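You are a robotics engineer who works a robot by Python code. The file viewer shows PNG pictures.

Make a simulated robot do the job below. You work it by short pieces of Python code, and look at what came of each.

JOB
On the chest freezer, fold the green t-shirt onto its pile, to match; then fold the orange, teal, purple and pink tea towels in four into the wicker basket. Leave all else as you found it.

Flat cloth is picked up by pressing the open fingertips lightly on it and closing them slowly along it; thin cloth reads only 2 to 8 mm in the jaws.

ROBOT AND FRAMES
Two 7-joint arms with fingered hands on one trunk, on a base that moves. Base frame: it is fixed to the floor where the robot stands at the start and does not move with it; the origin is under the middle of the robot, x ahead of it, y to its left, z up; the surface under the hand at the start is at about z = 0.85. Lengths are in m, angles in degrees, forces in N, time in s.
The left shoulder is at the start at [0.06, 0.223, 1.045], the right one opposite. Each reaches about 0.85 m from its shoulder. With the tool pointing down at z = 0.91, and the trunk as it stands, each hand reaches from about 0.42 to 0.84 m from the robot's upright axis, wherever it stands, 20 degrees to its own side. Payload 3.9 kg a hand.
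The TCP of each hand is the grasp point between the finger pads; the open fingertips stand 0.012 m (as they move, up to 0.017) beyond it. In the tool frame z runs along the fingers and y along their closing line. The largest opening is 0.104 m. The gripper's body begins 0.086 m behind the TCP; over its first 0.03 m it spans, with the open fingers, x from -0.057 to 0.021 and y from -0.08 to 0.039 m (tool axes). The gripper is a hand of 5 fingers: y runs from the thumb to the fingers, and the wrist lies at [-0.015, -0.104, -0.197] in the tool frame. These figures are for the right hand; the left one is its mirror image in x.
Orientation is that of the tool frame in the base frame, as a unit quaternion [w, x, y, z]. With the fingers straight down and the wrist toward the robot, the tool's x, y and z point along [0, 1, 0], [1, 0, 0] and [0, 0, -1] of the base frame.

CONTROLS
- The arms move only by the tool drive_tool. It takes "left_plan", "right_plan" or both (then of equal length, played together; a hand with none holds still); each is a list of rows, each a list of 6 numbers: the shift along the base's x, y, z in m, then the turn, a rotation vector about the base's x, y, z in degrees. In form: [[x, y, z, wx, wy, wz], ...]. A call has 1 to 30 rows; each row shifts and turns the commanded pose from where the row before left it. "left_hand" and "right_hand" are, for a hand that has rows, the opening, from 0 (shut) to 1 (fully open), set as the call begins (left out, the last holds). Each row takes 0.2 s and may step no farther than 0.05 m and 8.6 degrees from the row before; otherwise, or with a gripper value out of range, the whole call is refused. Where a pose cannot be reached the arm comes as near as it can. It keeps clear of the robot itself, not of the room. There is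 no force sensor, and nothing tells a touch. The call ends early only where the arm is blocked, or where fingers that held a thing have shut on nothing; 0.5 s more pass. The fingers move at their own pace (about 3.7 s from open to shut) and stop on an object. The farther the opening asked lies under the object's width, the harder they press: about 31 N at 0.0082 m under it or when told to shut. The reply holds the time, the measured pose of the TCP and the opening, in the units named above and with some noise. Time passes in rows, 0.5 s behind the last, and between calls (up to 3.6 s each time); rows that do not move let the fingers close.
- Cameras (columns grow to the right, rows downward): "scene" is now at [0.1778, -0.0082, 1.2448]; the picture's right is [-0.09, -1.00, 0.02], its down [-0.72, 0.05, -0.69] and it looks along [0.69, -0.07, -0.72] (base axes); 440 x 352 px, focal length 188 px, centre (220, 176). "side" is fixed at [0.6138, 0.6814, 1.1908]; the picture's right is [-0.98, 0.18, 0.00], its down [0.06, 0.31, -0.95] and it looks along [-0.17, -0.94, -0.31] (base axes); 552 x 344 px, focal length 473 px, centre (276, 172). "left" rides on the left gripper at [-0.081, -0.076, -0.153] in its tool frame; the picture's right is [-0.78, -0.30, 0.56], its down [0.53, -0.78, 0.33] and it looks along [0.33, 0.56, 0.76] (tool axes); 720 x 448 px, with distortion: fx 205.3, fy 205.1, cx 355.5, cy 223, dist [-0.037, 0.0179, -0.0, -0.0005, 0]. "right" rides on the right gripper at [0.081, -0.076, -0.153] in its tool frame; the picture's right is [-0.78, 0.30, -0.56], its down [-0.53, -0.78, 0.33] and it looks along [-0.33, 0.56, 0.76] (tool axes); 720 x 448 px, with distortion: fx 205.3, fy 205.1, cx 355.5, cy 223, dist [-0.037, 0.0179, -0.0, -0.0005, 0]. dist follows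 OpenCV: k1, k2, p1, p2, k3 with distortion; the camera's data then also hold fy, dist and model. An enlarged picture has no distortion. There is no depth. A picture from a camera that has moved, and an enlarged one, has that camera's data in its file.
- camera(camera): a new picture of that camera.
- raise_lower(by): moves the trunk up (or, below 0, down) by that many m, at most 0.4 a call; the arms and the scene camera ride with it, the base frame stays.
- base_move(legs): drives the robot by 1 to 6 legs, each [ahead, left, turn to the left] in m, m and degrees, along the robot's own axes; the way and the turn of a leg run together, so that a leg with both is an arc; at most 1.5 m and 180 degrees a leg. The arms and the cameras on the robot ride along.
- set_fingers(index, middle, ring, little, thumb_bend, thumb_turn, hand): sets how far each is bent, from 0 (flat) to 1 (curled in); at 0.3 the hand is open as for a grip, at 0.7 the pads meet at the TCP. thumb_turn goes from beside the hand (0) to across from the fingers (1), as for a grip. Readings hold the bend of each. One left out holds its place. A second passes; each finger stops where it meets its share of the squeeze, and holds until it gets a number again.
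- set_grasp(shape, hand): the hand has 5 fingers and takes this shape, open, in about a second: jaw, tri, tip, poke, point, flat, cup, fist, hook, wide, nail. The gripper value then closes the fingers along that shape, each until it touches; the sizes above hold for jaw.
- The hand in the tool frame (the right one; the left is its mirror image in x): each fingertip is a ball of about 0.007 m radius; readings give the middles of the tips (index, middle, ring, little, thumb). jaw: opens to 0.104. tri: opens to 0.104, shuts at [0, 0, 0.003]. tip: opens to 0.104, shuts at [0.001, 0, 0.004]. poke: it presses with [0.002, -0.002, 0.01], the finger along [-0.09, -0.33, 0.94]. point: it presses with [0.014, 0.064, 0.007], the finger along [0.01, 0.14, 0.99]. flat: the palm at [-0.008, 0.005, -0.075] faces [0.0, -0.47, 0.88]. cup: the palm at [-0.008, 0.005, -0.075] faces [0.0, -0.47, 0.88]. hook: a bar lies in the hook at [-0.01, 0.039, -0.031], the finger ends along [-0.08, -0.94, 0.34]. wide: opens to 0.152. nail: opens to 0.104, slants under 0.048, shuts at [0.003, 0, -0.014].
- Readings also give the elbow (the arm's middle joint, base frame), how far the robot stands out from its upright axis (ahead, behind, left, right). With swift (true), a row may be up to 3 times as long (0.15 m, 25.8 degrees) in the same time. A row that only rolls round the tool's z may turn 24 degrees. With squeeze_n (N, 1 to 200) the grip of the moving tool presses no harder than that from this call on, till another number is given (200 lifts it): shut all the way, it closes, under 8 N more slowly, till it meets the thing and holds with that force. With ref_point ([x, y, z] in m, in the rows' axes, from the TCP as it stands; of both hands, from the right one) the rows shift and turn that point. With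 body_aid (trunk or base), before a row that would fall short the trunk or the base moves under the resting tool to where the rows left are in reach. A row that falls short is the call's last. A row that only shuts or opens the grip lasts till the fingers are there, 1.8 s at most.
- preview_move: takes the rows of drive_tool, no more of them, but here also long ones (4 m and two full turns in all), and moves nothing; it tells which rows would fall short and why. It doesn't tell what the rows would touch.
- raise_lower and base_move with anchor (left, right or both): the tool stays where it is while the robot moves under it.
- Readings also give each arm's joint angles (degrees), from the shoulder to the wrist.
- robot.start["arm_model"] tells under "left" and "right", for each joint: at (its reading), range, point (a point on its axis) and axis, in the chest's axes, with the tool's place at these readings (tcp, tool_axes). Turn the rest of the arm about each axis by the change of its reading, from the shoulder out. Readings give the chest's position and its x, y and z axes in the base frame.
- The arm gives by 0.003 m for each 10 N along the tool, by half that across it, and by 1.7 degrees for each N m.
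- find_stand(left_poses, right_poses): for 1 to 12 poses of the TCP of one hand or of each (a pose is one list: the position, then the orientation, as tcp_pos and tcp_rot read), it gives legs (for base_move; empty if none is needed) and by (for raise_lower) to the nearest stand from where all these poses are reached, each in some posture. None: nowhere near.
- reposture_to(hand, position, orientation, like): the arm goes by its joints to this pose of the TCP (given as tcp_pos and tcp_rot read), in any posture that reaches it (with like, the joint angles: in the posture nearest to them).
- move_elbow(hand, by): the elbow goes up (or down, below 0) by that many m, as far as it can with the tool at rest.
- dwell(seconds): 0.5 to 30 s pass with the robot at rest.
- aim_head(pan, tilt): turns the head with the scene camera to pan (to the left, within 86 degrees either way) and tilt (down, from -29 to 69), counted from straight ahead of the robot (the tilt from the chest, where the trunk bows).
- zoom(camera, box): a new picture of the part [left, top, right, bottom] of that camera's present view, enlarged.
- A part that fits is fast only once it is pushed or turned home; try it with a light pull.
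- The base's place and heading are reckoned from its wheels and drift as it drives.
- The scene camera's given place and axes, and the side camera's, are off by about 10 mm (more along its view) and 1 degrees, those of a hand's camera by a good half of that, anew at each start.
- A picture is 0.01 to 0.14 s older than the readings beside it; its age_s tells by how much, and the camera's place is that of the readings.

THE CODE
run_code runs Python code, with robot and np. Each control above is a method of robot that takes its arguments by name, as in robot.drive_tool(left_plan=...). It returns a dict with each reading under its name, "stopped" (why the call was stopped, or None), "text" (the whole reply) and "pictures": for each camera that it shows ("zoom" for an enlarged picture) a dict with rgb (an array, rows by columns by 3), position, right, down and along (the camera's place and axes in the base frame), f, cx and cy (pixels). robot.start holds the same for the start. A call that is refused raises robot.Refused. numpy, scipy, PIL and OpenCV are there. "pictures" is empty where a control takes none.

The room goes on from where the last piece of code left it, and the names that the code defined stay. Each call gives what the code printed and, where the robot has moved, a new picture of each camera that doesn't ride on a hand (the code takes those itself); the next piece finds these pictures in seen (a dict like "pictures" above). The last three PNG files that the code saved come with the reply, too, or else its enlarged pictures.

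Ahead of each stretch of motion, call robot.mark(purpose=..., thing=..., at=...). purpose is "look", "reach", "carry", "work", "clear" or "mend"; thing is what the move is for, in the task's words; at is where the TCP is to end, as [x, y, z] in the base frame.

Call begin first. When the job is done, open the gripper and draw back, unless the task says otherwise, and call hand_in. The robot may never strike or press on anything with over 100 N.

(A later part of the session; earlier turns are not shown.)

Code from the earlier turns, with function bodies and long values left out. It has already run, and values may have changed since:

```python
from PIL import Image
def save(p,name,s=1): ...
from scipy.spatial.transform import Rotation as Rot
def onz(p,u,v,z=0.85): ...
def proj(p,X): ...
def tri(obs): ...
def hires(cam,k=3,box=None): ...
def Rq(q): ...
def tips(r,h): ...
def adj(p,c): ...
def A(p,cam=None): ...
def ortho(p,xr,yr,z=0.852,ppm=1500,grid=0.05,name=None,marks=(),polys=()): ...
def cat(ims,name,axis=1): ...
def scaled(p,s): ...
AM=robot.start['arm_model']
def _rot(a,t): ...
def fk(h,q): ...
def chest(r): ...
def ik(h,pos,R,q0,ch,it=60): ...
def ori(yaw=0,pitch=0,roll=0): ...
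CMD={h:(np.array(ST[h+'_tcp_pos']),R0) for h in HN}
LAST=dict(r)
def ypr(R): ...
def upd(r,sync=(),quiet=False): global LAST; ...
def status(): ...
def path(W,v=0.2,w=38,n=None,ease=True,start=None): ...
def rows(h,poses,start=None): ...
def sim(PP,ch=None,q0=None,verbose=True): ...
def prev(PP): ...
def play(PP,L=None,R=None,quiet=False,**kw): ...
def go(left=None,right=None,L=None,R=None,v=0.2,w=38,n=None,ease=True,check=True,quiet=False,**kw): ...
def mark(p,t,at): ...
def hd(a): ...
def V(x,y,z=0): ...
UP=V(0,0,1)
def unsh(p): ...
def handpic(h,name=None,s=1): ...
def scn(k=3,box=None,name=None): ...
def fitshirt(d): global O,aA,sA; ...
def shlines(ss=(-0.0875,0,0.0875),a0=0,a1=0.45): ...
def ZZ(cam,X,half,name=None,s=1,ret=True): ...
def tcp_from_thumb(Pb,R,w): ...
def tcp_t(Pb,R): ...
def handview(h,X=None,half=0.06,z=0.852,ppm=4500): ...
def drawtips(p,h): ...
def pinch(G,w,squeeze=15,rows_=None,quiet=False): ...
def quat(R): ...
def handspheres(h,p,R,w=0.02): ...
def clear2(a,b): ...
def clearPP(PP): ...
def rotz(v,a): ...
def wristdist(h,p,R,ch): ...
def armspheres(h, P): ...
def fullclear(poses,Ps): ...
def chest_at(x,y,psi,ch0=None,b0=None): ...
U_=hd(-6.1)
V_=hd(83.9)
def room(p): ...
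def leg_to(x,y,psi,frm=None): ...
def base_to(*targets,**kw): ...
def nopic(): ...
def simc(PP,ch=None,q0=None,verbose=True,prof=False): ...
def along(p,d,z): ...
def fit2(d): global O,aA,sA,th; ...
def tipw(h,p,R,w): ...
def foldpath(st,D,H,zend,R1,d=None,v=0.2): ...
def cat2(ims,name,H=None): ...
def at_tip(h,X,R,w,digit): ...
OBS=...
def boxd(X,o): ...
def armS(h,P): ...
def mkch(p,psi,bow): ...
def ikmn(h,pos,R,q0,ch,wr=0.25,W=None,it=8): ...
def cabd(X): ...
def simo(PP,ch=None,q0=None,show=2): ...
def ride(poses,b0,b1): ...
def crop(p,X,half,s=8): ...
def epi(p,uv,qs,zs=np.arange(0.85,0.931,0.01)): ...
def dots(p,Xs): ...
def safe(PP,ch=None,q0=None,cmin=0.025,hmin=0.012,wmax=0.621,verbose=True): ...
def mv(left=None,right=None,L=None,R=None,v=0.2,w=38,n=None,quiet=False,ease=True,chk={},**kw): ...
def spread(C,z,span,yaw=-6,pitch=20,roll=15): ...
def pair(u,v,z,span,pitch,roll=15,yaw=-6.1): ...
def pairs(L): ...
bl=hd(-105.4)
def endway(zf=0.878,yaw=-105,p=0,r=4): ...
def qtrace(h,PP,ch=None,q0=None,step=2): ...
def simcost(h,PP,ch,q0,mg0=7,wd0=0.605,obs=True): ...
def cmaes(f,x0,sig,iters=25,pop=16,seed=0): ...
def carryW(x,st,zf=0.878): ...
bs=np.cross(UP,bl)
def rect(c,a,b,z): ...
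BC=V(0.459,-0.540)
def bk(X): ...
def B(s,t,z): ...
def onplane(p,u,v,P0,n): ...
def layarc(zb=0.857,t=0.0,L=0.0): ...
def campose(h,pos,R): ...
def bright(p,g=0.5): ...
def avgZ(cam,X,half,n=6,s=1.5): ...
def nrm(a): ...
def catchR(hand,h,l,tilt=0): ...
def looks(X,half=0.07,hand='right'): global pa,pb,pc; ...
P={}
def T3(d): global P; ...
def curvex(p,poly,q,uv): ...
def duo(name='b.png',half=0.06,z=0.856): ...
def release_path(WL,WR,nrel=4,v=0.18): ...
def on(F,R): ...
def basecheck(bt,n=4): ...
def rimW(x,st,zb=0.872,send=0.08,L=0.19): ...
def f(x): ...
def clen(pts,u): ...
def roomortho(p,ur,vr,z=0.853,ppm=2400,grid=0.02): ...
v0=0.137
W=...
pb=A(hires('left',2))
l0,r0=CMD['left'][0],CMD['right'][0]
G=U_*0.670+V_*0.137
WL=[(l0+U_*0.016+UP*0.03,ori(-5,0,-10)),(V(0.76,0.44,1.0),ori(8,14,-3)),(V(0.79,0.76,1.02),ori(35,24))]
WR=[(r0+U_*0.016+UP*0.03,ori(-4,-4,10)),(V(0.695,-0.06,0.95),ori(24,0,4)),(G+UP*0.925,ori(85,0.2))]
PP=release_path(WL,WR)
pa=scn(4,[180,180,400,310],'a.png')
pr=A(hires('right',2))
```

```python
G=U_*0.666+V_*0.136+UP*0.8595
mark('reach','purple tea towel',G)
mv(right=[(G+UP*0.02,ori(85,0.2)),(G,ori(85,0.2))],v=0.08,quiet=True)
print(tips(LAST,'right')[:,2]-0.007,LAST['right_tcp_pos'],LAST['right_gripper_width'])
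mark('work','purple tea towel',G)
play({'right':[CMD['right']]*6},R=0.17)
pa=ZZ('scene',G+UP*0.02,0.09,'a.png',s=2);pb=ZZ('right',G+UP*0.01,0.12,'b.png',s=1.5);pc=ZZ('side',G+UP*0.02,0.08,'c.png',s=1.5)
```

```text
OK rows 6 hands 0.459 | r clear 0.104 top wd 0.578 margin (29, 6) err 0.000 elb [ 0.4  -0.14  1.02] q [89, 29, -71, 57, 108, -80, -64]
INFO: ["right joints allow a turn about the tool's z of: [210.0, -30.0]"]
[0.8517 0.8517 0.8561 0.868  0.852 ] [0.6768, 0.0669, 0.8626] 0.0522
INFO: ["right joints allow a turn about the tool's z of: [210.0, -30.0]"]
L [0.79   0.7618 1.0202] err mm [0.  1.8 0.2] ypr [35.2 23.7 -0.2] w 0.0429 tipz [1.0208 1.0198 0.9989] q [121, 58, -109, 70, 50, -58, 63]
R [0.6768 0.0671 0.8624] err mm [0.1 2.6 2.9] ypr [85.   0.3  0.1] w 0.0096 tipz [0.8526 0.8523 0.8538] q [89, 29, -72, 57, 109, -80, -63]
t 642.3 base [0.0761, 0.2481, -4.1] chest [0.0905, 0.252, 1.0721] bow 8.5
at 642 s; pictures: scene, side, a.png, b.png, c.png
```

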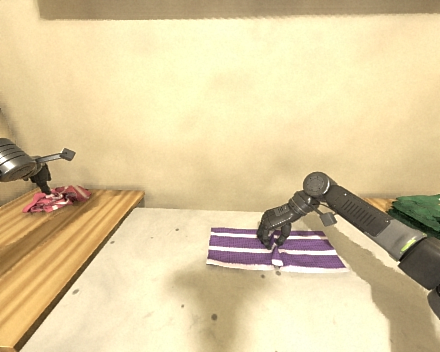

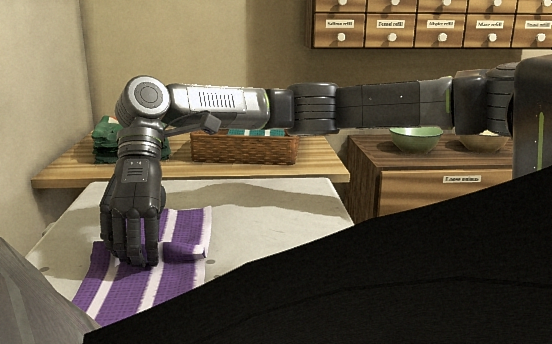

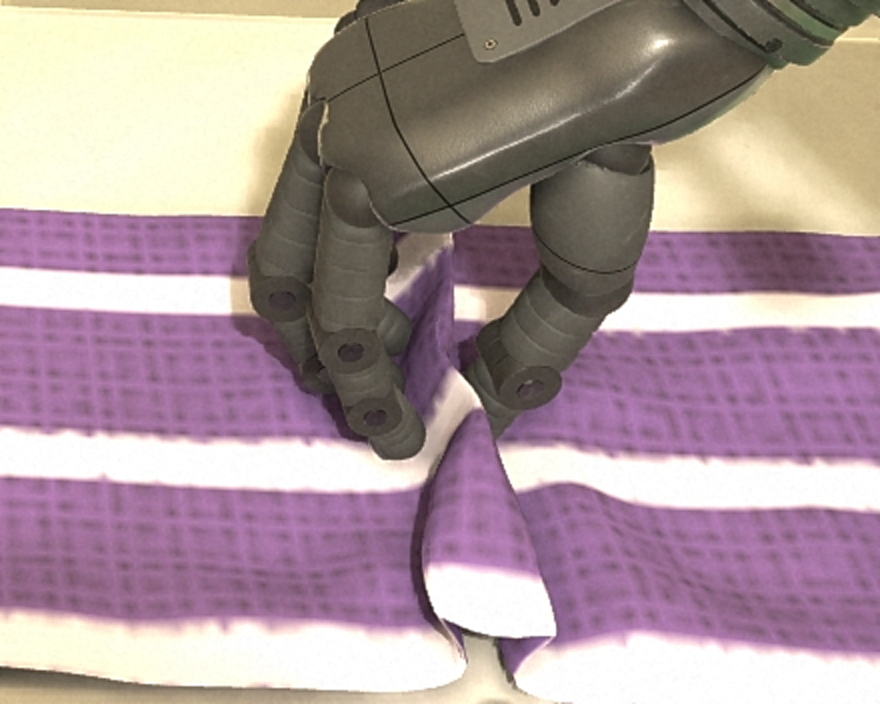

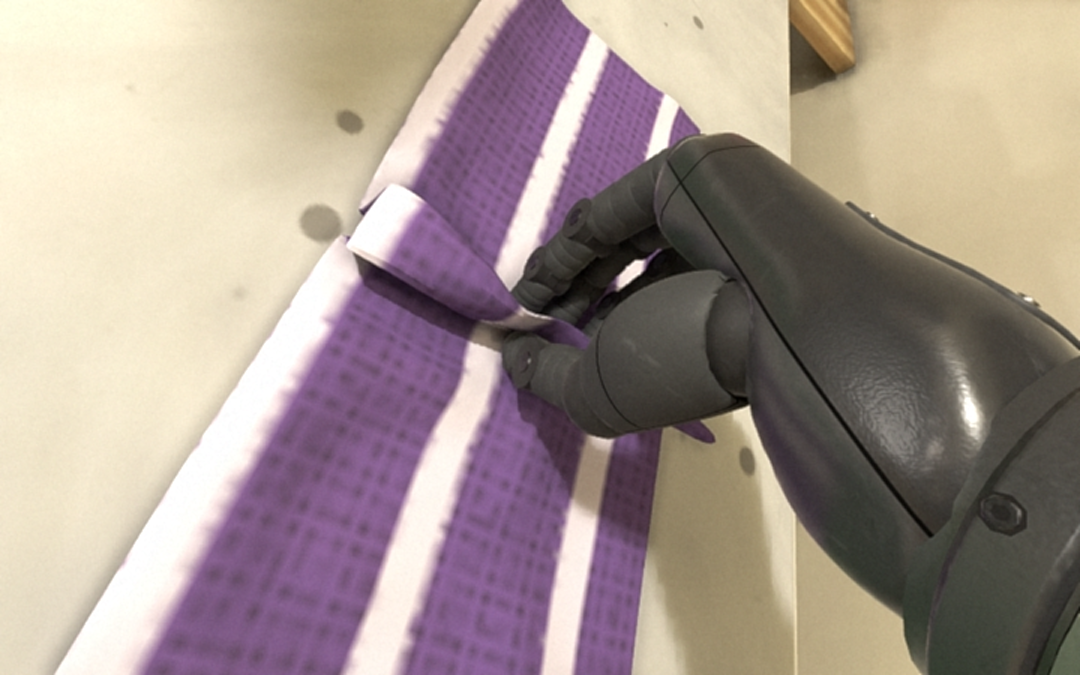

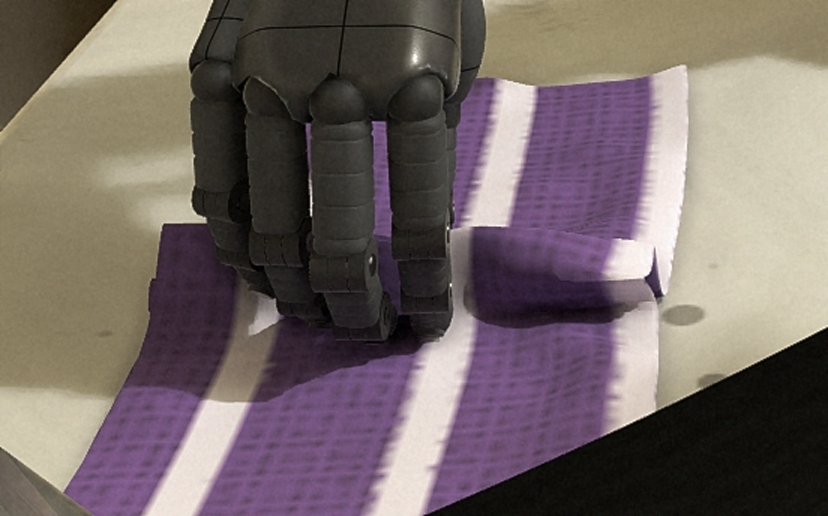

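```python
import inspect
status()
```

```text
L [0.79   0.7618 1.0202] err mm [0.  1.8 0.2] ypr [35.2 23.7 -0.2] w 0.0429 tipz [1.0208 1.0198 0.9989] q [121, 58, -109, 70, 50, -58, 63]
R [0.6768 0.0671 0.8624] err mm [0.1 2.6 2.9] ypr [85.   0.3  0.1] w 0.0096 tipz [0.8526 0.8523 0.8538] q [89, 29, -72, 57, 109, -80, -63]
t 642.3 base [0.0761, 0.2481, -4.1] chest [0.0905, 0.252, 1.0721] bow 8.5
at 642 s; pictures: none, as the robot has not moved
```

```python
mark('work','purple tea towel',CMD['right'][0]+V(0,0,0.07))
pinch({'right':V(0,0,0.002)},0.012,squeeze=18,rows_=2)
p=CMD['right'][0].copy()
mv(right=[(p+V(0,0,0.07),ori(85,0.2))],v=0.1)
```

```text
INFO: ["right joints allow a turn about the tool's z of: [210.0, -30.0]"]
L [0.7901 0.7616 1.0204] err mm [0.1 1.6 0.4] ypr [35.2 23.7 -0.2] w 0.0429 tipz [1.021  1.02   0.9991] q [121, 58, -109, 70, 50, -58, 63]
R [0.6769 0.0669 0.8629] err mm [0.2 2.4 1.4] ypr [85.   0.2  0.2] w 0.0029 tipz [0.8524 0.8529 0.8542] q [89, 29, -72, 57, 109, -80, -63]
t 643.6 base [0.0761, 0.2481, -4.1] chest [0.0908, 0.2518, 1.072] bow 8.5
OK rows 5 hands 0.459 | r clear 0.11 top wd 0.577 margin (29, 6) err 0.000 elb [ 0.4  -0.13  1.06] q [96, 28, -70, 55, 110, -86, -61]
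INFO: ["right joints allow a turn about the tool's z of: [200.0, -30.0]"]
L [0.7902 0.7616 1.0202] err mm [0.2 1.6 0.2] ypr [35.2 23.7 -0.2] w 0.0429 tipz [1.0208 1.0198 0.9989] q [121, 58, -109, 70, 50, -58, 63]
R [0.677  0.0649 0.9312] err mm [ 0.3  0.4 -0.3] ypr [85.   0.2  0.2] w 0.0032 tipz [0.9209 0.9205 0.9223] q [96, 28, -71, 56, 111, -86, -60]
t 646.1 base [0.0761, 0.2481, -4.1] chest [0.0914, 0.2516, 1.0712] bow 8.6
elbows [0.338, 0.726, 1.133] [0.399, -0.134, 1.062] bend [0.54, 0.54, 0.54, 0.54, 0.53] [0.7, 0.7, 0.71, 0.71, 0.69]
at 646 s; pictures: scene, side
```

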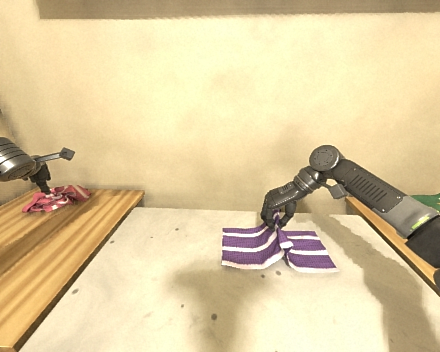

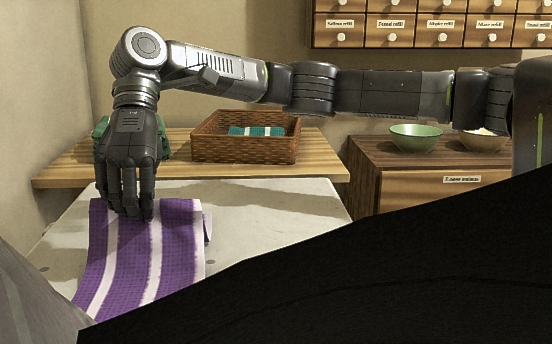

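```python
X=V(0.677,0.065,0.89)
save(avgZ('scene',X,0.13,s=2),'a.png');save(avgZ('right',X,0.13,s=1.4),'b.png');save(avgZ('side',X,0.13,s=1.6),'c.png')
```

```text
at 646 s; pictures: a.png, b.png, c.png
```

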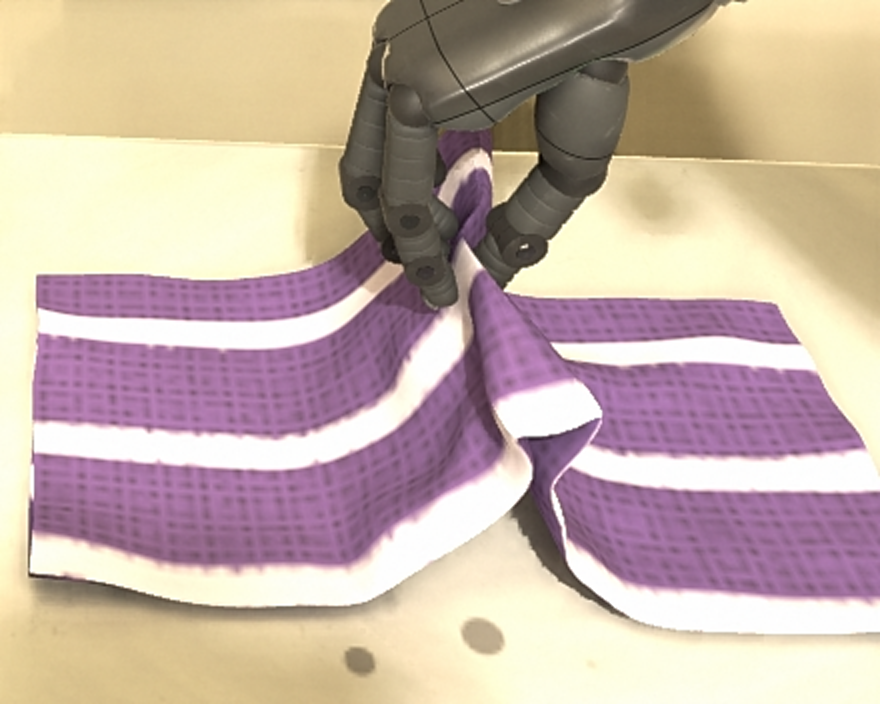

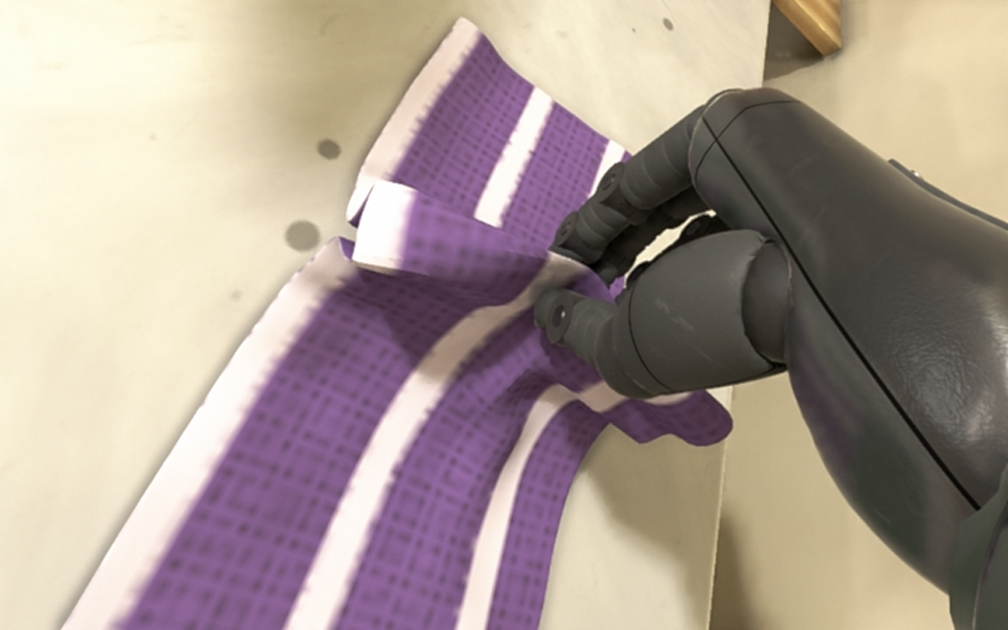

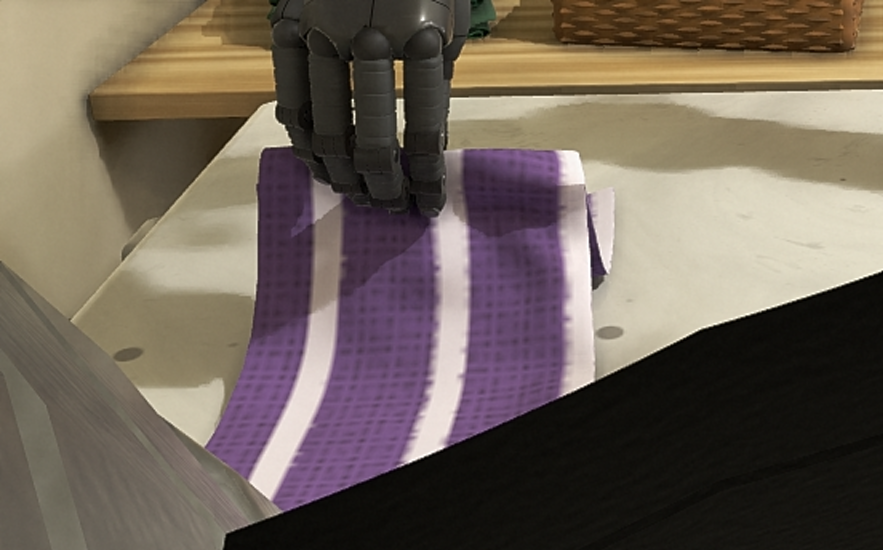

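```python
p=CMD['right'][0].copy()
Wl=[(V(0.677,0.063,1.03),ori(83,1,1)),(V(0.678,0.055,1.10),ori(78,2,2)),(V(0.68,0.03,1.135),ori(72,3,3))]
PP=path({'right':Wl},v=0.16)
safe(PP);qtrace('right',PP)
sv=dict(CMD);CMD['right']=Wl[-1]
bt=(0.034,0.135,-22.5)
st=basecheck(bt);CMD.update(sv)
print(OBS)
print(room(st['left'][0]))
```

```text
NOT OK rows 8 hands 0.443 | r clear 0.149 top wd 0.623 margin (11, 4) err 0.000 elb [ 0.4  -0.08  1.18] q [119, 18, -69, 26, 113, -102, -54]
1 [0.677 0.064 0.977] [84.  1.  0.] [101, 27, -70, 52, 112, -89, -58] e 0.0 0.0 elb [ 0.4  -0.13  1.09] wd 0.583
3 [0.677 0.063 1.038] [82.  1.  1.] [107, 24, -69, 46, 113, -95, -57] e 0.0 0.0 elb [ 0.41 -0.11  1.12] wd 0.596
5 [0.678 0.055 1.098] [78.  2.  2.] [114, 20, -69, 36, 114, -99, -55] e 0.0 0.0 elb [ 0.41 -0.09  1.16] wd 0.612
7 [0.68  0.03  1.135] [72.  3.  3.] [119, 18, -69, 26, 113, -102, -54] e 0.0 0.0 elb [ 0.4  -0.08  1.18] wd 0.623
NOT OK rows 1 hands 0.443 | l clear 0.105 rack wd 0.540 margin (38, 3) err 0.000 elb [0.37 0.67 1.13] q [121, 58, -109, 70, 49, -58, 63] | r clear 0.233 top wd 0.623 margin (11, 4) err 0.000 elb [ 0.36 -0.13  1.18] q [119, 18, -69, 26, 112, -102, -54]
NOT OK rows 1 hands 0.443 | l clear 0.156 rack wd 0.540 margin (38, 3) err 0.000 elb [0.39 0.62 1.13] q [121, 58, -109, 70, 49, -58, 63] | r clear 0.243 basket wd 0.623 margin (11, 4) err 0.000 elb [ 0.32 -0.18  1.18] q [119, 18, -69, 26, 112, -102, -54]
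NOT OK rows 1 hands 0.443 | l clear 0.137 hand-wall wd 0.540 margin (38, 3) err 0.000 elb [0.42 0.56 1.13] q [121, 58, -109, 70, 49, -58, 63] | r clear 0.231 basket wd 0.623 margin (11, 4) err 0.000 elb [ 0.28 -0.23  1.18] q [119, 18, -69, 26, 112, -102, -54]
NOT OK rows 1 hands 0.443 | l clear 0.114 hand-wall wd 0.540 margin (38, 3) err 0.000 elb [0.44 0.5  1.13] q [121, 58, -109, 70, 49, -58, 63] | r clear 0.233 basket wd 0.623 margin (11, 4) err 0.000 elb [ 0.24 -0.28  1.18] q [119, 18, -69, 26, 112, -102, -54]
[0.873  0.3954 1.02  ] [ 0.5382 -0.2626  1.135 ]
{'basket': (array([ 0.458, -0.537,  0.   ]), -15.4, (0.125, 0.157), 0.925), 'top': (array([0.6676, 0.1298, 0.    ]), -6.1, (0.32, 0.95), 0.85), 'pile': (array([ 0.765, -0.545,  0.   ]), 5, (0.09, 0.115), 0.885), 'bowls': (array([-0.1181, -0.5405, -0.    ]), -6.1, (0.17, 0.08), 0.89), 'dresser': (array([-0.2605, -0.5555, -0.    ]), -6.1, (0.39, 0.2), 0.82), 'rack': (array([-0.1289,  1.0899,  0.    ]), -6.1, (0.6, 0.185), 2.0), 'wall': (array([ 1.1634, -0.1243,  0.    ]), -6.1, (0.2, 3), 3.0)}
[0.826  0.4859 1.02  ]
at 646 s; pictures: none, as the robot has not moved
```

```python
Wl=[(V(0.677,0.063,1.02),ori(84,1,1)),(V(0.674,0.055,1.095),ori(79,2,2)),(V(0.668,0.025,1.135),ori(72,3,3))]
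mark('carry','purple tea towel',Wl[-1][0])
mv(right=Wl,v=0.15)
X=CMD['right'][0]-UP*0.1
looks(X,0.15,'right')
```

```text
OK rows 9 hands 0.448 | r clear 0.148 top wd 0.613 margin (14, 6) err 0.000 elb [ 0.39 -0.1   1.17] q [118, 23, -69, 35, 114, -101, -50]
INFO: ["right joints allow a turn about the tool's z of: [160.0, -10.0]"]
L [0.7903 0.7617 1.02  ] err mm [0.3 1.7 0. ] ypr [35.2 23.7 -0.2] w 0.0429 tipz [1.0206 1.0196 0.9987] q [122, 58, -110, 70, 50, -58, 63]
R [0.6684 0.0256 1.1352] err mm [0.4 0.6 0.2] ypr [72.1  3.   2.9] w 0.0032 tipz [1.1255 1.1243 1.126 ] q [118, 23, -68, 35, 113, -101, -49]
t 648.4 base [0.0761, 0.2481, -4.1] chest [0.0915, 0.2516, 1.0709] bow 8.6
elbows [0.338, 0.726, 1.135] [0.392, -0.107, 1.174] bend [0.54, 0.54, 0.54, 0.54, 0.53] [0.7, 0.7, 0.71, 0.71, 0.69]
at 650 s; pictures: scene, side, a.png, b.png, c.png
```

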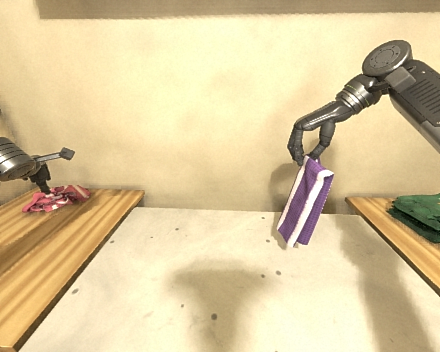

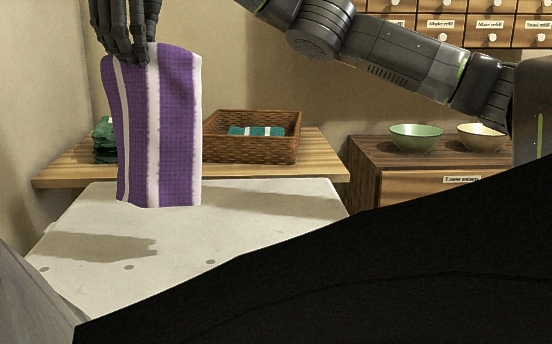

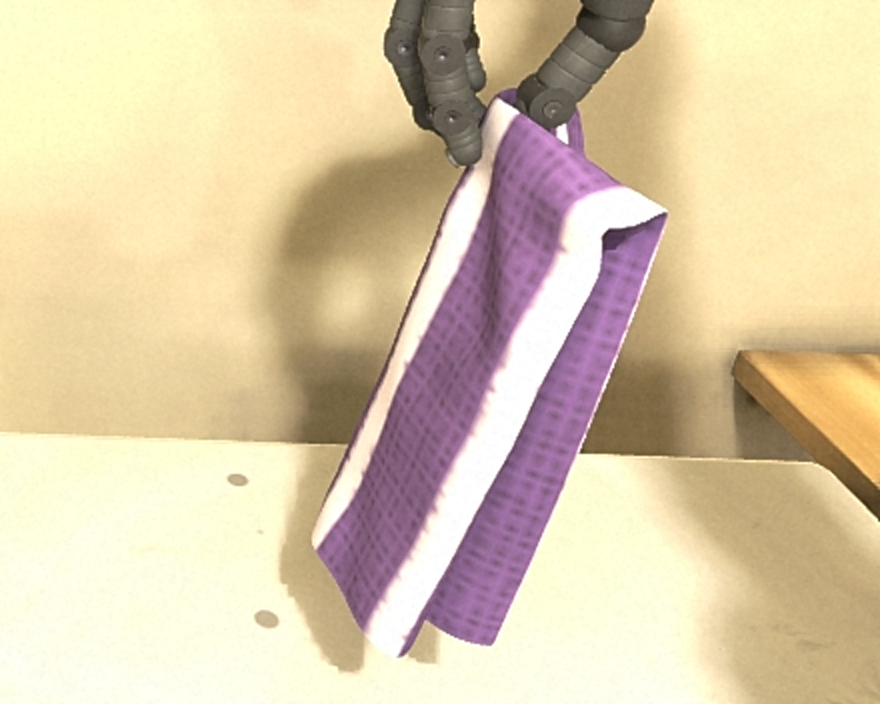

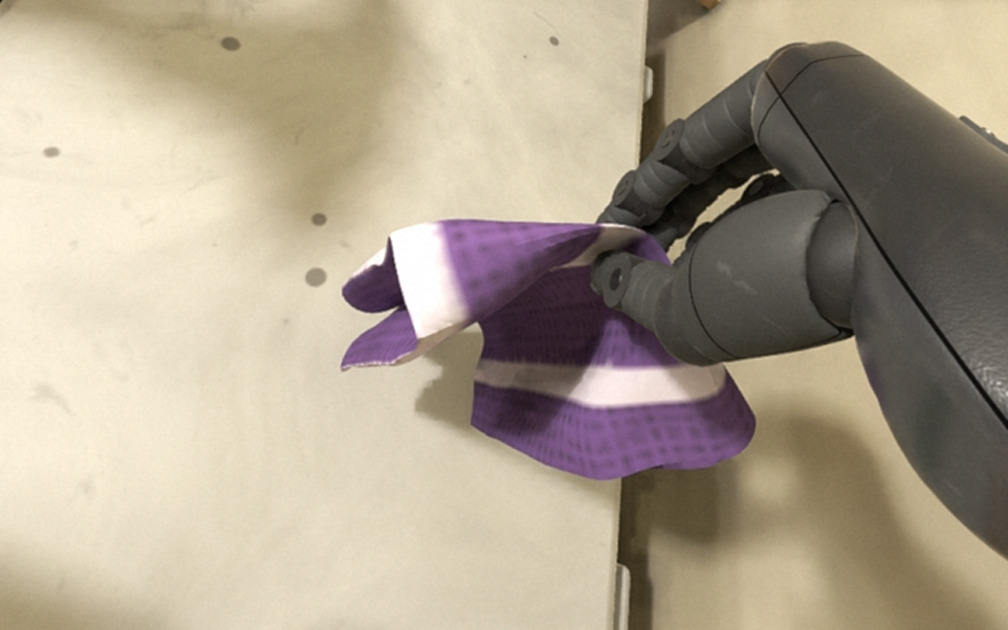

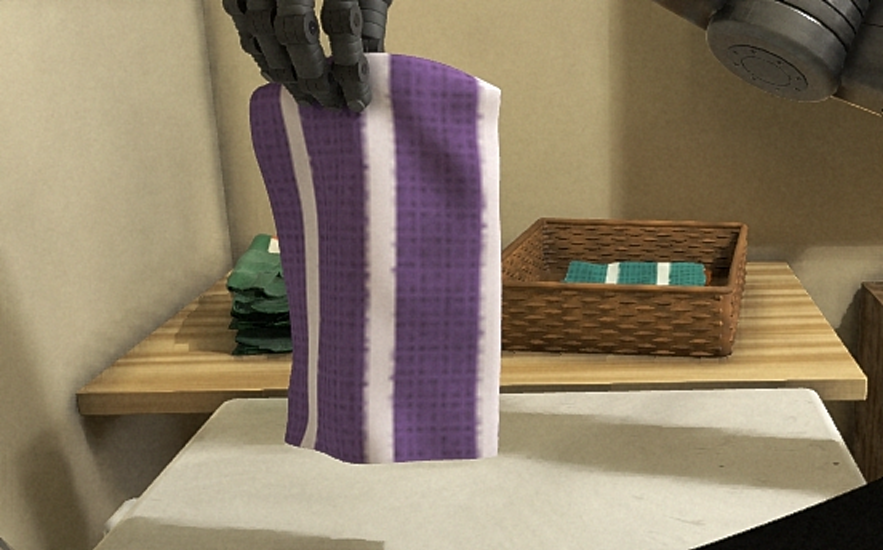

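```python
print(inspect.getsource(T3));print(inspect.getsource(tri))
T3({'nearL':[(pa,(403,657)),(pc,(497,456))],'farL':[(pa,(312,545)),(pc,(286,442))],'nearR':[(pa,(492,645)),(pb,(341,371))],'topR':[(pa,(667,212)),(pb,(420,340))],'topL':[(pa,(565,250)),(pb,(388,238))]})
```

```text
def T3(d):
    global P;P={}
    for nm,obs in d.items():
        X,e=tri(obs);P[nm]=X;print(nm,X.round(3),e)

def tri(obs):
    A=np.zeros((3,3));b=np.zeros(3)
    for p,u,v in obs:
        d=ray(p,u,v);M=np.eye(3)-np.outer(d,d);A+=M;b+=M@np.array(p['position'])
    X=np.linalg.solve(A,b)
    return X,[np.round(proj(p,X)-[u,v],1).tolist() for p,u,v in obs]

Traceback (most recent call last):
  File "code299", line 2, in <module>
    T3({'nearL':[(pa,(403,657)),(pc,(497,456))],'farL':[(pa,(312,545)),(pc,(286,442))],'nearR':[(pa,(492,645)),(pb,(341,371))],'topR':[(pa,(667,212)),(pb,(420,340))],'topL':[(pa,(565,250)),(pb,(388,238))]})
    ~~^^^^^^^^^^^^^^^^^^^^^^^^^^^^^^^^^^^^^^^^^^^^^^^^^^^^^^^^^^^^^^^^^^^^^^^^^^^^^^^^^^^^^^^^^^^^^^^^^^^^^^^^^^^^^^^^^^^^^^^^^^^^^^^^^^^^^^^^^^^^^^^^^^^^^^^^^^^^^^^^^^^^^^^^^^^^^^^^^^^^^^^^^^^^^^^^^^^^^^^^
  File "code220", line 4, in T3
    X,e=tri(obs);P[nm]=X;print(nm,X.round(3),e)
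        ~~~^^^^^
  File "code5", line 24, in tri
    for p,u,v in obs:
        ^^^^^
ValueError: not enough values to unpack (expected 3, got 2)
at 650 s; pictures: none, as the robot has not moved
```

```python
T3({'nearL':[(pa,403,657),(pc,497,456)],'farL':[(pa,312,545),(pc,286,442)],'nearR':[(pa,492,645),(pb,341,371)],'topR':[(pa,667,212),(pb,420,340)],'topL':[(pa,565,250),(pb,388,238)]})
p0,R0=CMD['right']
yy=hd(72);xx=hd(162)
for k,x in P.items(): print(k,'along fingers',round((x-p0)@yy,3),'toward robot',round((x-p0)@xx,3),'dz',round(x[2]-p0[2],3))
print(bl,bs)
```

```text
nearL [0.604 0.049 0.932] [[1.3, -6.6], [3.1, 3.6]]
farL [0.704 0.055 0.932] [[5.6, -49.4], [29.9, 33.1]]
nearR [0.615 0.005 0.923] [[0.4, 0.3], [0.3, -0.2]]
topR [ 0.605 -0.007  1.133] [[-3.6, -1.8], [-3.8, 3.3]]
topL [0.596 0.026 1.121] [[7.1, 4.3], [7.1, -5.6]]
nearL along fingers 0.003 toward robot 0.068 dz -0.203
farL along fingers 0.04 toward robot -0.025 dz -0.203
nearR along fingers -0.035 toward robot 0.044 dz -0.212
topR along fingers -0.05 toward robot 0.05 dz -0.002
topL along fingers -0.021 toward robot 0.069 dz -0.014
[-0.2656 -0.9641  0.    ] [ 0.9641 -0.2656  0.    ]
at 650 s; pictures: none, as the robot has not moved
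```

```python
bt=(0.034,0.135,-22.5)
st=basecheck(bt)
mark('carry','purple tea towel',st['right'][0])
base_to(bt);status()
save(avgZ('scene',B(0,0,0.88),0.2,s=2),'a.png');save(avgZ('side',B(0,0,0.88),0.14,s=1.6),'b.png');handpic('right','c.png',1.4)
```

```text
OK rows 1 hands 0.451 | l clear 0.105 rack wd 0.540 margin (36, 3) err 0.000 elb [0.37 0.67 1.13] q [122, 58, -110, 70, 50, -57, 64] | r clear 0.23 top wd 0.613 margin (13, 6) err 0.000 elb [ 0.35 -0.16  1.17] q [118, 23, -68, 35, 113, -101, -50]
OK rows 1 hands 0.451 | l clear 0.156 rack wd 0.540 margin (36, 3) err 0.000 elb [0.39 0.62 1.13] q [122, 58, -110, 70, 50, -57, 64] | r clear 0.226 basket wd 0.613 margin (13, 6) err 0.000 elb [ 0.31 -0.21  1.17] q [118, 23, -68, 35, 113, -101, -50]
OK rows 1 hands 0.451 | l clear 0.137 hand-wall wd 0.540 margin (36, 3) err 0.000 elb [0.41 0.56 1.13] q [122, 58, -110, 70, 50, -57, 64] | r clear 0.219 basket wd 0.613 margin (13, 6) err 0.000 elb [ 0.27 -0.26  1.17] q [118, 23, -68, 35, 113, -101, -50]
OK rows 1 hands 0.451 | l clear 0.114 hand-wall wd 0.540 margin (36, 3) err 0.000 elb [0.44 0.5  1.13] q [122, 58, -110, 70, 50, -57, 64] | r clear 0.225 cab wd 0.613 margin (13, 6) err 0.000 elb [ 0.22 -0.3   1.17] q [118, 23, -68, 35, 113, -101, -50]
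[0.873  0.3954 1.02  ] [ 0.5252 -0.2635  1.135 ]
L [0.8716 0.4015 1.0202] err mm [0. 0. 0.] ypr [-57.    9.1  18.9] w 0.0429 tipz [1.0208 1.0197 0.9989] q [122, 58, -110, 70, 50, -58, 63]
R [ 0.5284 -0.2604  1.135 ] err mm [0. 0. 0.] ypr [-17.9   0.1   0. ] w 0.0032 tipz [1.1253 1.1241 1.1258] q [118, 23, -68, 36, 113, -101, -49]
t 652.1 base [0.0372, 0.1363, -22.0] chest [0.0494, 0.1324, 1.0709] bow 8.6
L [0.8716 0.4015 1.0202] err mm [0. 0. 0.] ypr [-57.    9.1  18.9] w 0.0429 tipz [1.0208 1.0197 0.9989] q [122, 58, -110, 70, 50, -58, 63]
R [ 0.5284 -0.2604  1.135 ] err mm [0. 0. 0.] ypr [-17.9   0.1   0. ] w 0.0032 tipz [1.1253 1.1241 1.1258] q [118, 23, -68, 36, 113, -101, -49]
t 652.1 base [0.0372, 0.1363, -22.0] chest [0.0494, 0.1324, 1.0709] bow 8.6
at 655 s; pictures: scene, side, a.png, b.png, c.png
```

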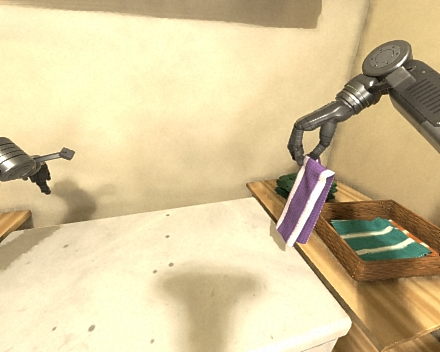

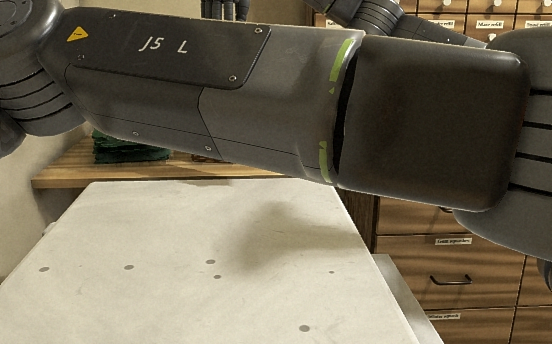

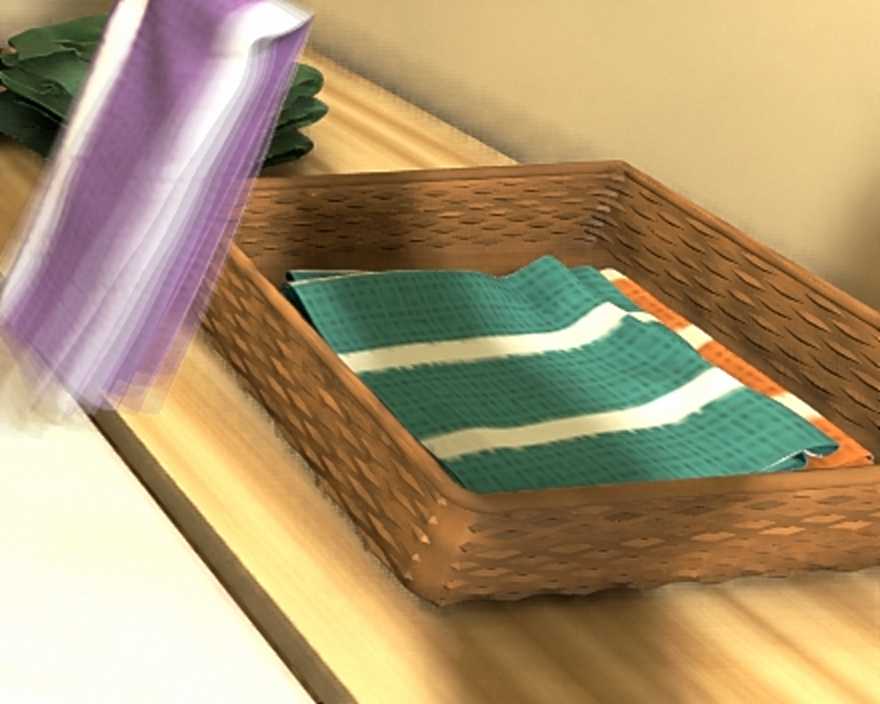

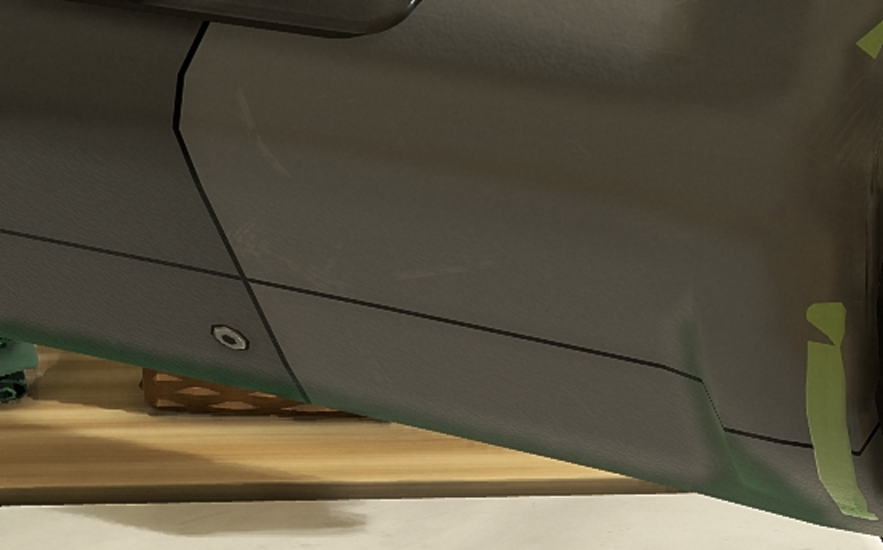

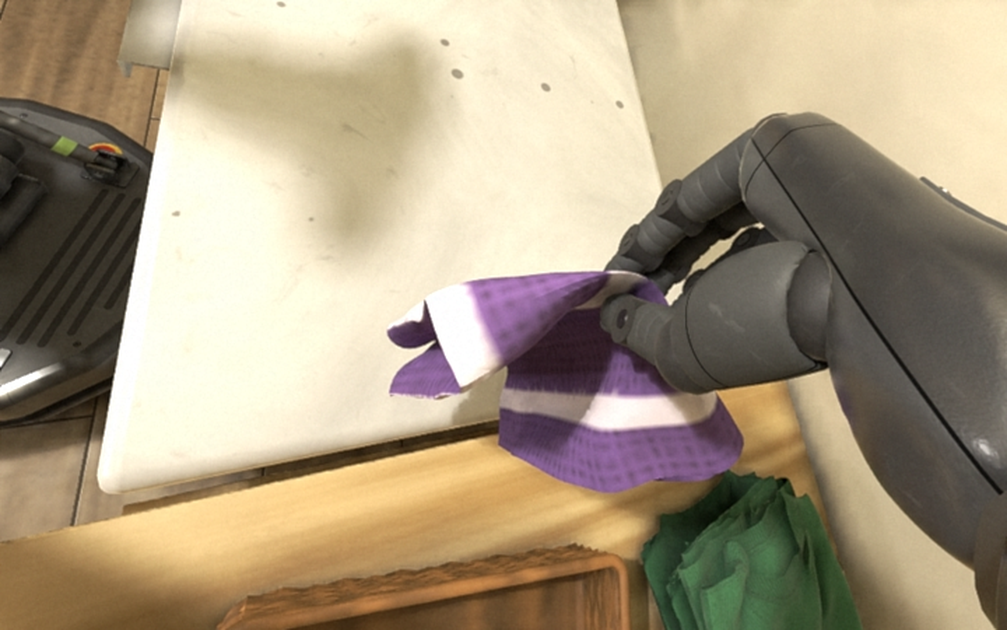

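```python
import types
users={}
for k,f in list(globals().items()):
    if isinstance(f,types.FunctionType):
        for nm in ('R0','p0','xx','yy','st','bt','Wl','X','p','sv','PP'):
            if nm in f.__code__.co_names: users.setdefault(nm,[]).append(k)
print(users)
```

```text
{'R0': ['ori', 'ypr']}
at 655 s; pictures: none, as the robot has not moved
```

```python
R0=Rot.from_matrix(np.array([[0,1,0],[1,0,0],[0,0,-1]],float).T)
status()
p0,_=CMD['right']
print('s,t',(p0-BC)@bl,(p0-BC)@bs)
# check basket's place in this stand
q=avgZ('scene',B(0,0,0.88),0.2,s=2)
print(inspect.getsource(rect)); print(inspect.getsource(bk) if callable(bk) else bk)
```

```text
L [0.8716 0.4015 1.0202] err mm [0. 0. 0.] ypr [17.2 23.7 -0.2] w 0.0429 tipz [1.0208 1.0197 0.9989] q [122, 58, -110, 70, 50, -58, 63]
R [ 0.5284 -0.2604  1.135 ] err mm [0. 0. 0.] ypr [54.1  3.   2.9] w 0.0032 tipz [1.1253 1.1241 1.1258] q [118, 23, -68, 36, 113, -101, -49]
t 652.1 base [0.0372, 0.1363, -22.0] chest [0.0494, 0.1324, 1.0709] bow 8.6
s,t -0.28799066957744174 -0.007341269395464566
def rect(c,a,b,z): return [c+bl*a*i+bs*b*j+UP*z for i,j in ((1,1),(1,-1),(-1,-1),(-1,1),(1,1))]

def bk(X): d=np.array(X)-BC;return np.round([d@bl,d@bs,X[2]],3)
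at 657 s; pictures: 2683_zoom.png, 2685_zoom.png, 2687_zoom.png
```

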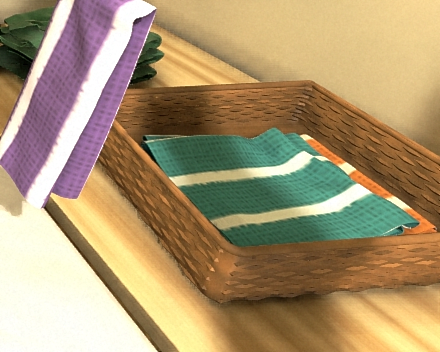

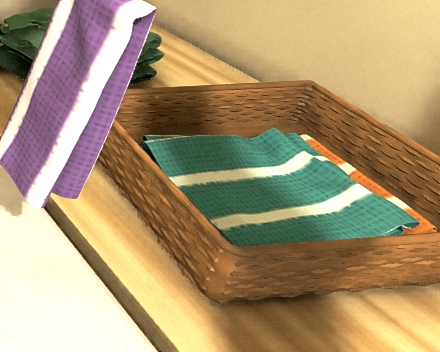

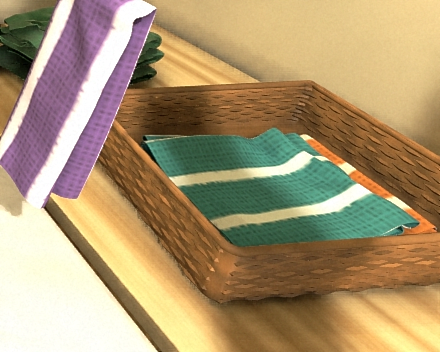

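```python
print(bk(onz(q,622,161,0.92)),bk(onz(q,468,502,0.92)))
for nm,uv,z in [('tealNL',(287,272),0.872),('tealFR',(605,268),0.88),('tealFL',(838,450),0.875),('orF',(615,268),0.862)]: print(nm,bk(onz(q,*uv,z)))
W1=[(B(-0.27,-0.013,1.138),ori(0,0,1)),(B(-0.255,-0.006,1.135),ori(-52,0,1)),(B(-0.238,0,1.117),ori(-100,0,2)),(B(-0.2,0.002,1.10),ori(-104,0,2))]
W2=[(B(-0.14,0,1.087),ori(-104,-2,3)),(B(-0.07,-0.002,1.055),ori(-103,-4,3)),(B(-0.018,-0.006,1.02),ori(-101,-5,0)),(B(0.03,-0.006,0.98),ori(-100,-4,-1)),(B(0.067,-0.006,0.94),ori(-101,-2,0)),(B(0.086,-0.006,0.906),ori(-104,1,2))]
PP=path({'right':W1+W2},v=0.12);safe(PP);qtrace('right',PP)
print(AM['right']['lim'].round())
```

```text
[0.157 0.128 0.92 ] [-0.155 -0.121  0.92 ]
tealNL [-0.092  0.089  0.872]
tealFR [0.105 0.069 0.88 ]
tealFL [ 0.104 -0.072  0.875]
orF [0.139 0.089 0.862]
NOT OK rows 38 hands 0.438 | r clear 0.105 cab wd 0.609 margin (1, 6) err 0.004 elb [ 0.17 -0.37  1.11] q [109, 40, -111, 39, 69, -80, 84]
1 [ 0.525 -0.264  1.136] [43.  2.  3.] [117, 29, -70, 47, 111, -94, -35] e 0.0 0.0 elb [ 0.2  -0.33  1.17] wd 0.593
3 [ 0.521 -0.268  1.137] [28.  1.  2.] [118, 34, -72, 59, 105, -87, -17] e 0.0 0.0 elb [ 0.18 -0.34  1.17] wd 0.567
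5 [ 0.519 -0.272  1.138] [13.  1.  2.] [121, 37, -76, 67, 99, -84, 1] e 0.0 0.0 elb [ 0.17 -0.35  1.17] wd 0.547
7 [ 0.518 -0.277  1.138] [-3. -0.  1.] [124, 38, -80, 72, 92, -84, 18] e 0.0 0.0 elb [ 0.16 -0.35  1.18] wd 0.532
9 [ 0.519 -0.282  1.138] [-18.  -0.   1.] [126, 37, -84, 75, 85, -86, 35] e 0.0 0.0 elb [ 0.16 -0.35  1.19] wd 0.524
11 [ 0.52  -0.286  1.137] [-33.  -0.   1.] [128, 35, -88, 75, 80, -91, 50] e 0.0 0.0 elb [ 0.16 -0.34  1.2 ] wd 0.523
13 [ 0.521 -0.291  1.135] [-48.  -0.   1.] [129, 31, -91, 73, 77, -96, 64] e 0.0 0.0 elb [ 0.18 -0.32  1.21] wd 0.53
15 [ 0.521 -0.296  1.133] [-63.   0.   1.] [130, 27, -93, 69, 75, -103, 76] e 0.0 0.0 elb [ 0.19 -0.31  1.22] wd 0.541
17 [ 0.522 -0.3    1.128] [-78.   0.   2.] [129, 22, -96, 63, 74, -109, 87] e 0.0 0.0 elb [ 0.21 -0.29  1.22] wd 0.557
19 [ 0.522 -0.306  1.121] [-94.   0.   2.] [129, 18, -99, 55, 75, -114, 97] e 0.001 0.2 elb [ 0.23 -0.27  1.22] wd 0.577
21 [ 0.518 -0.333  1.106] [-103.   -0.    2.] [128, 17, -104, 51, 77, -114, 102] e 0.0 0.0 elb [ 0.23 -0.27  1.22] wd 0.586
23 [ 0.504 -0.379  1.093] [-104.   -1.    3.] [128, 23, -105, 52, 76, -111, 100] e 0.0 0.0 elb [ 0.21 -0.29  1.21] wd 0.584
25 [ 0.491 -0.423  1.08 ] [-104.   -3.    3.] [127, 28, -106, 52, 75, -108, 97] e 0.0 0.0 elb [ 0.2  -0.31  1.2 ] wd 0.583
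27 [ 0.478 -0.465  1.059] [-103.   -4.    3.] [125, 32, -106, 52, 74, -103, 93] e 0.0 0.0 elb [ 0.18 -0.33  1.19] wd 0.584
29 [ 0.464 -0.503  1.034] [-102.   -5.    1.] [123, 35, -107, 48, 74, -99, 86] e 0.0 0.0 elb [ 0.18 -0.34  1.18] wd 0.591
31 [ 0.453 -0.539  1.005] [-101.   -5.   -0.] [120, 36, -108, 44, 73, -95, 81] e 0.0 0.0 elb [ 0.17 -0.35  1.16] wd 0.598
33 [ 0.443 -0.574  0.973] [-100.   -4.   -1.] [116, 37, -109, 40, 72, -90, 78] e 0.0 0.0 elb [ 0.17 -0.36  1.14] wd 0.605
35 [ 0.435 -0.605  0.938] [-101.   -2.    0.] [112, 39, -110, 38, 71, -84, 78] e 0.0 0.0 elb [ 0.17 -0.36  1.12] wd 0.609
37 [ 0.43  -0.621  0.906] [-104.    1.    2.] [109, 40, -111, 39, 69, -80, 84] e 0.0 0.0 elb [ 0.17 -0.37  1.11] wd 0.607
[[ -66.  170.]
 [ -23.  147.]
 [-147.  147.]
 [  14.  144.]
 [-164.  164.]
 [-115.  115.]
 [-172.  172.]]
at 657 s; pictures: none, as the robot has not moved
```

```python
ch=chest(LAST);q0=LAST['right_joint angles']
def mkW(x):
    W1=[(B(-0.272,-0.013+x[0],1.137),ori(0,x[1],1+x[2])),(B(-0.258,-0.006+x[3],1.128),ori(-50,x[4],1+x[5])),(B(-0.238,x[6],1.108),ori(-96,x[7],2+x[8])),(B(-0.2,x[6]/2,1.096),ori(-101,x[7],2+x[8]))]
    W2=[(B(-0.14,0,1.085),ori(-103,-2+x[7]/2,3+x[8]/2)),(B(-0.07,-0.002,1.055),ori(-103,-4,3)),(B(-0.018,-0.006,1.02),ori(-101,-5,0)),(B(0.03,-0.006,0.98),ori(-100,-4,-1)),(B(0.067,-0.006,0.94),ori(-101,-2,0)),(B(0.086,-0.006,0.906),ori(-104,1,2))]
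    return W1,W2
sc=np.array([0.02,4,4,0.02,4,4,0.015,4,4])
def f(x):
    W1,W2=mkW(x);PP=path({'right':W1+W2[:2]},v=0.12)['right']
    c,_=simcost('right',PP,ch,q0,mg0=8,obs=False);return c+0.05*((x/sc)**2).sum()
best=cmaes(f,np.zeros(9),sc*0.7,iters=14,pop=16);print(best[0],best[1].round(3))
W1,W2=mkW(best[1]);PP=path({'right':W1+W2},v=0.12);safe(PP);qtrace('right',PP,step=3)
```

```text
0.6449980581144922 [ 0.001 -1.486  1.815  0.003 -3.156  0.89   0.015 -3.001 10.511]
OK rows 38 hands 0.451 | r clear 0.105 cab wd 0.609 margin (6, 6) err 0.000 elb [ 0.17 -0.37  1.1 ] q [108, 40, -106, 39, 65, -81, 84]
2 [ 0.524 -0.265  1.136] [35.  1.  3.] [118, 31, -71, 52, 109, -91, -27] e 0.0 0.0 elb [ 0.2  -0.33  1.17] wd 0.583
5 [ 0.52  -0.271  1.137] [13. -0.  3.] [121, 36, -76, 65, 100, -85, 0] e 0.0 0.0 elb [ 0.17 -0.35  1.17] wd 0.553
8 [ 0.52  -0.277  1.137] [-9. -2.  3.] [124, 37, -82, 71, 91, -85, 25] e 0.0 0.0 elb [ 0.16 -0.35  1.19] wd 0.536
11 [ 0.522 -0.284  1.133] [-32.  -3.   2.] [127, 34, -87, 73, 83, -91, 49] e 0.0 0.0 elb [ 0.17 -0.34  1.2 ] wd 0.531
14 [ 0.525 -0.292  1.127] [-54.  -3.   3.] [129, 29, -92, 70, 78, -98, 69] e 0.0 0.0 elb [ 0.18 -0.32  1.21] wd 0.539
17 [ 0.533 -0.3    1.119] [-76.  -2.   8.] [128, 26, -94, 68, 75, -103, 91] e 0.0 0.0 elb [ 0.2  -0.31  1.21] wd 0.545
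20 [ 0.536 -0.317  1.107] [-97.  -3.  13.] [127, 23, -96, 63, 74, -108, 109] e 0.0 0.0 elb [ 0.21 -0.29  1.21] wd 0.558
23 [ 0.505 -0.382  1.09 ] [-102.   -3.   10.] [126, 30, -98, 63, 72, -109, 107] e 0.0 0.0 elb [ 0.19 -0.32  1.2 ] wd 0.559
26 [ 0.484 -0.446  1.069] [-103.   -4.    5.] [124, 33, -101, 55, 71, -106, 96] e 0.0 0.0 elb [ 0.18 -0.33  1.19] wd 0.577
29 [ 0.464 -0.504  1.033] [-102.   -5.    1.] [121, 35, -103, 48, 70, -101, 86] e 0.0 0.0 elb [ 0.18 -0.35  1.17] wd 0.591
32 [ 0.448 -0.558  0.989] [-100.   -4.   -1.] [116, 37, -104, 42, 69, -94, 78] e 0.0 0.0 elb [ 0.17 -0.36  1.14] wd 0.602
35 [ 0.435 -0.605  0.937] [-101.   -2.    0.] [111, 39, -105, 38, 67, -85, 78] e 0.0 0.0 elb [ 0.17 -0.36  1.12] wd 0.609
37 [ 0.43  -0.621  0.906] [-104.    1.    2.] [108, 40, -106, 39, 65, -81, 84] e 0.0 0.0 elb [ 0.17 -0.37  1.1 ] wd 0.607
at 657 s; pictures: none, as the robot has not moved
```

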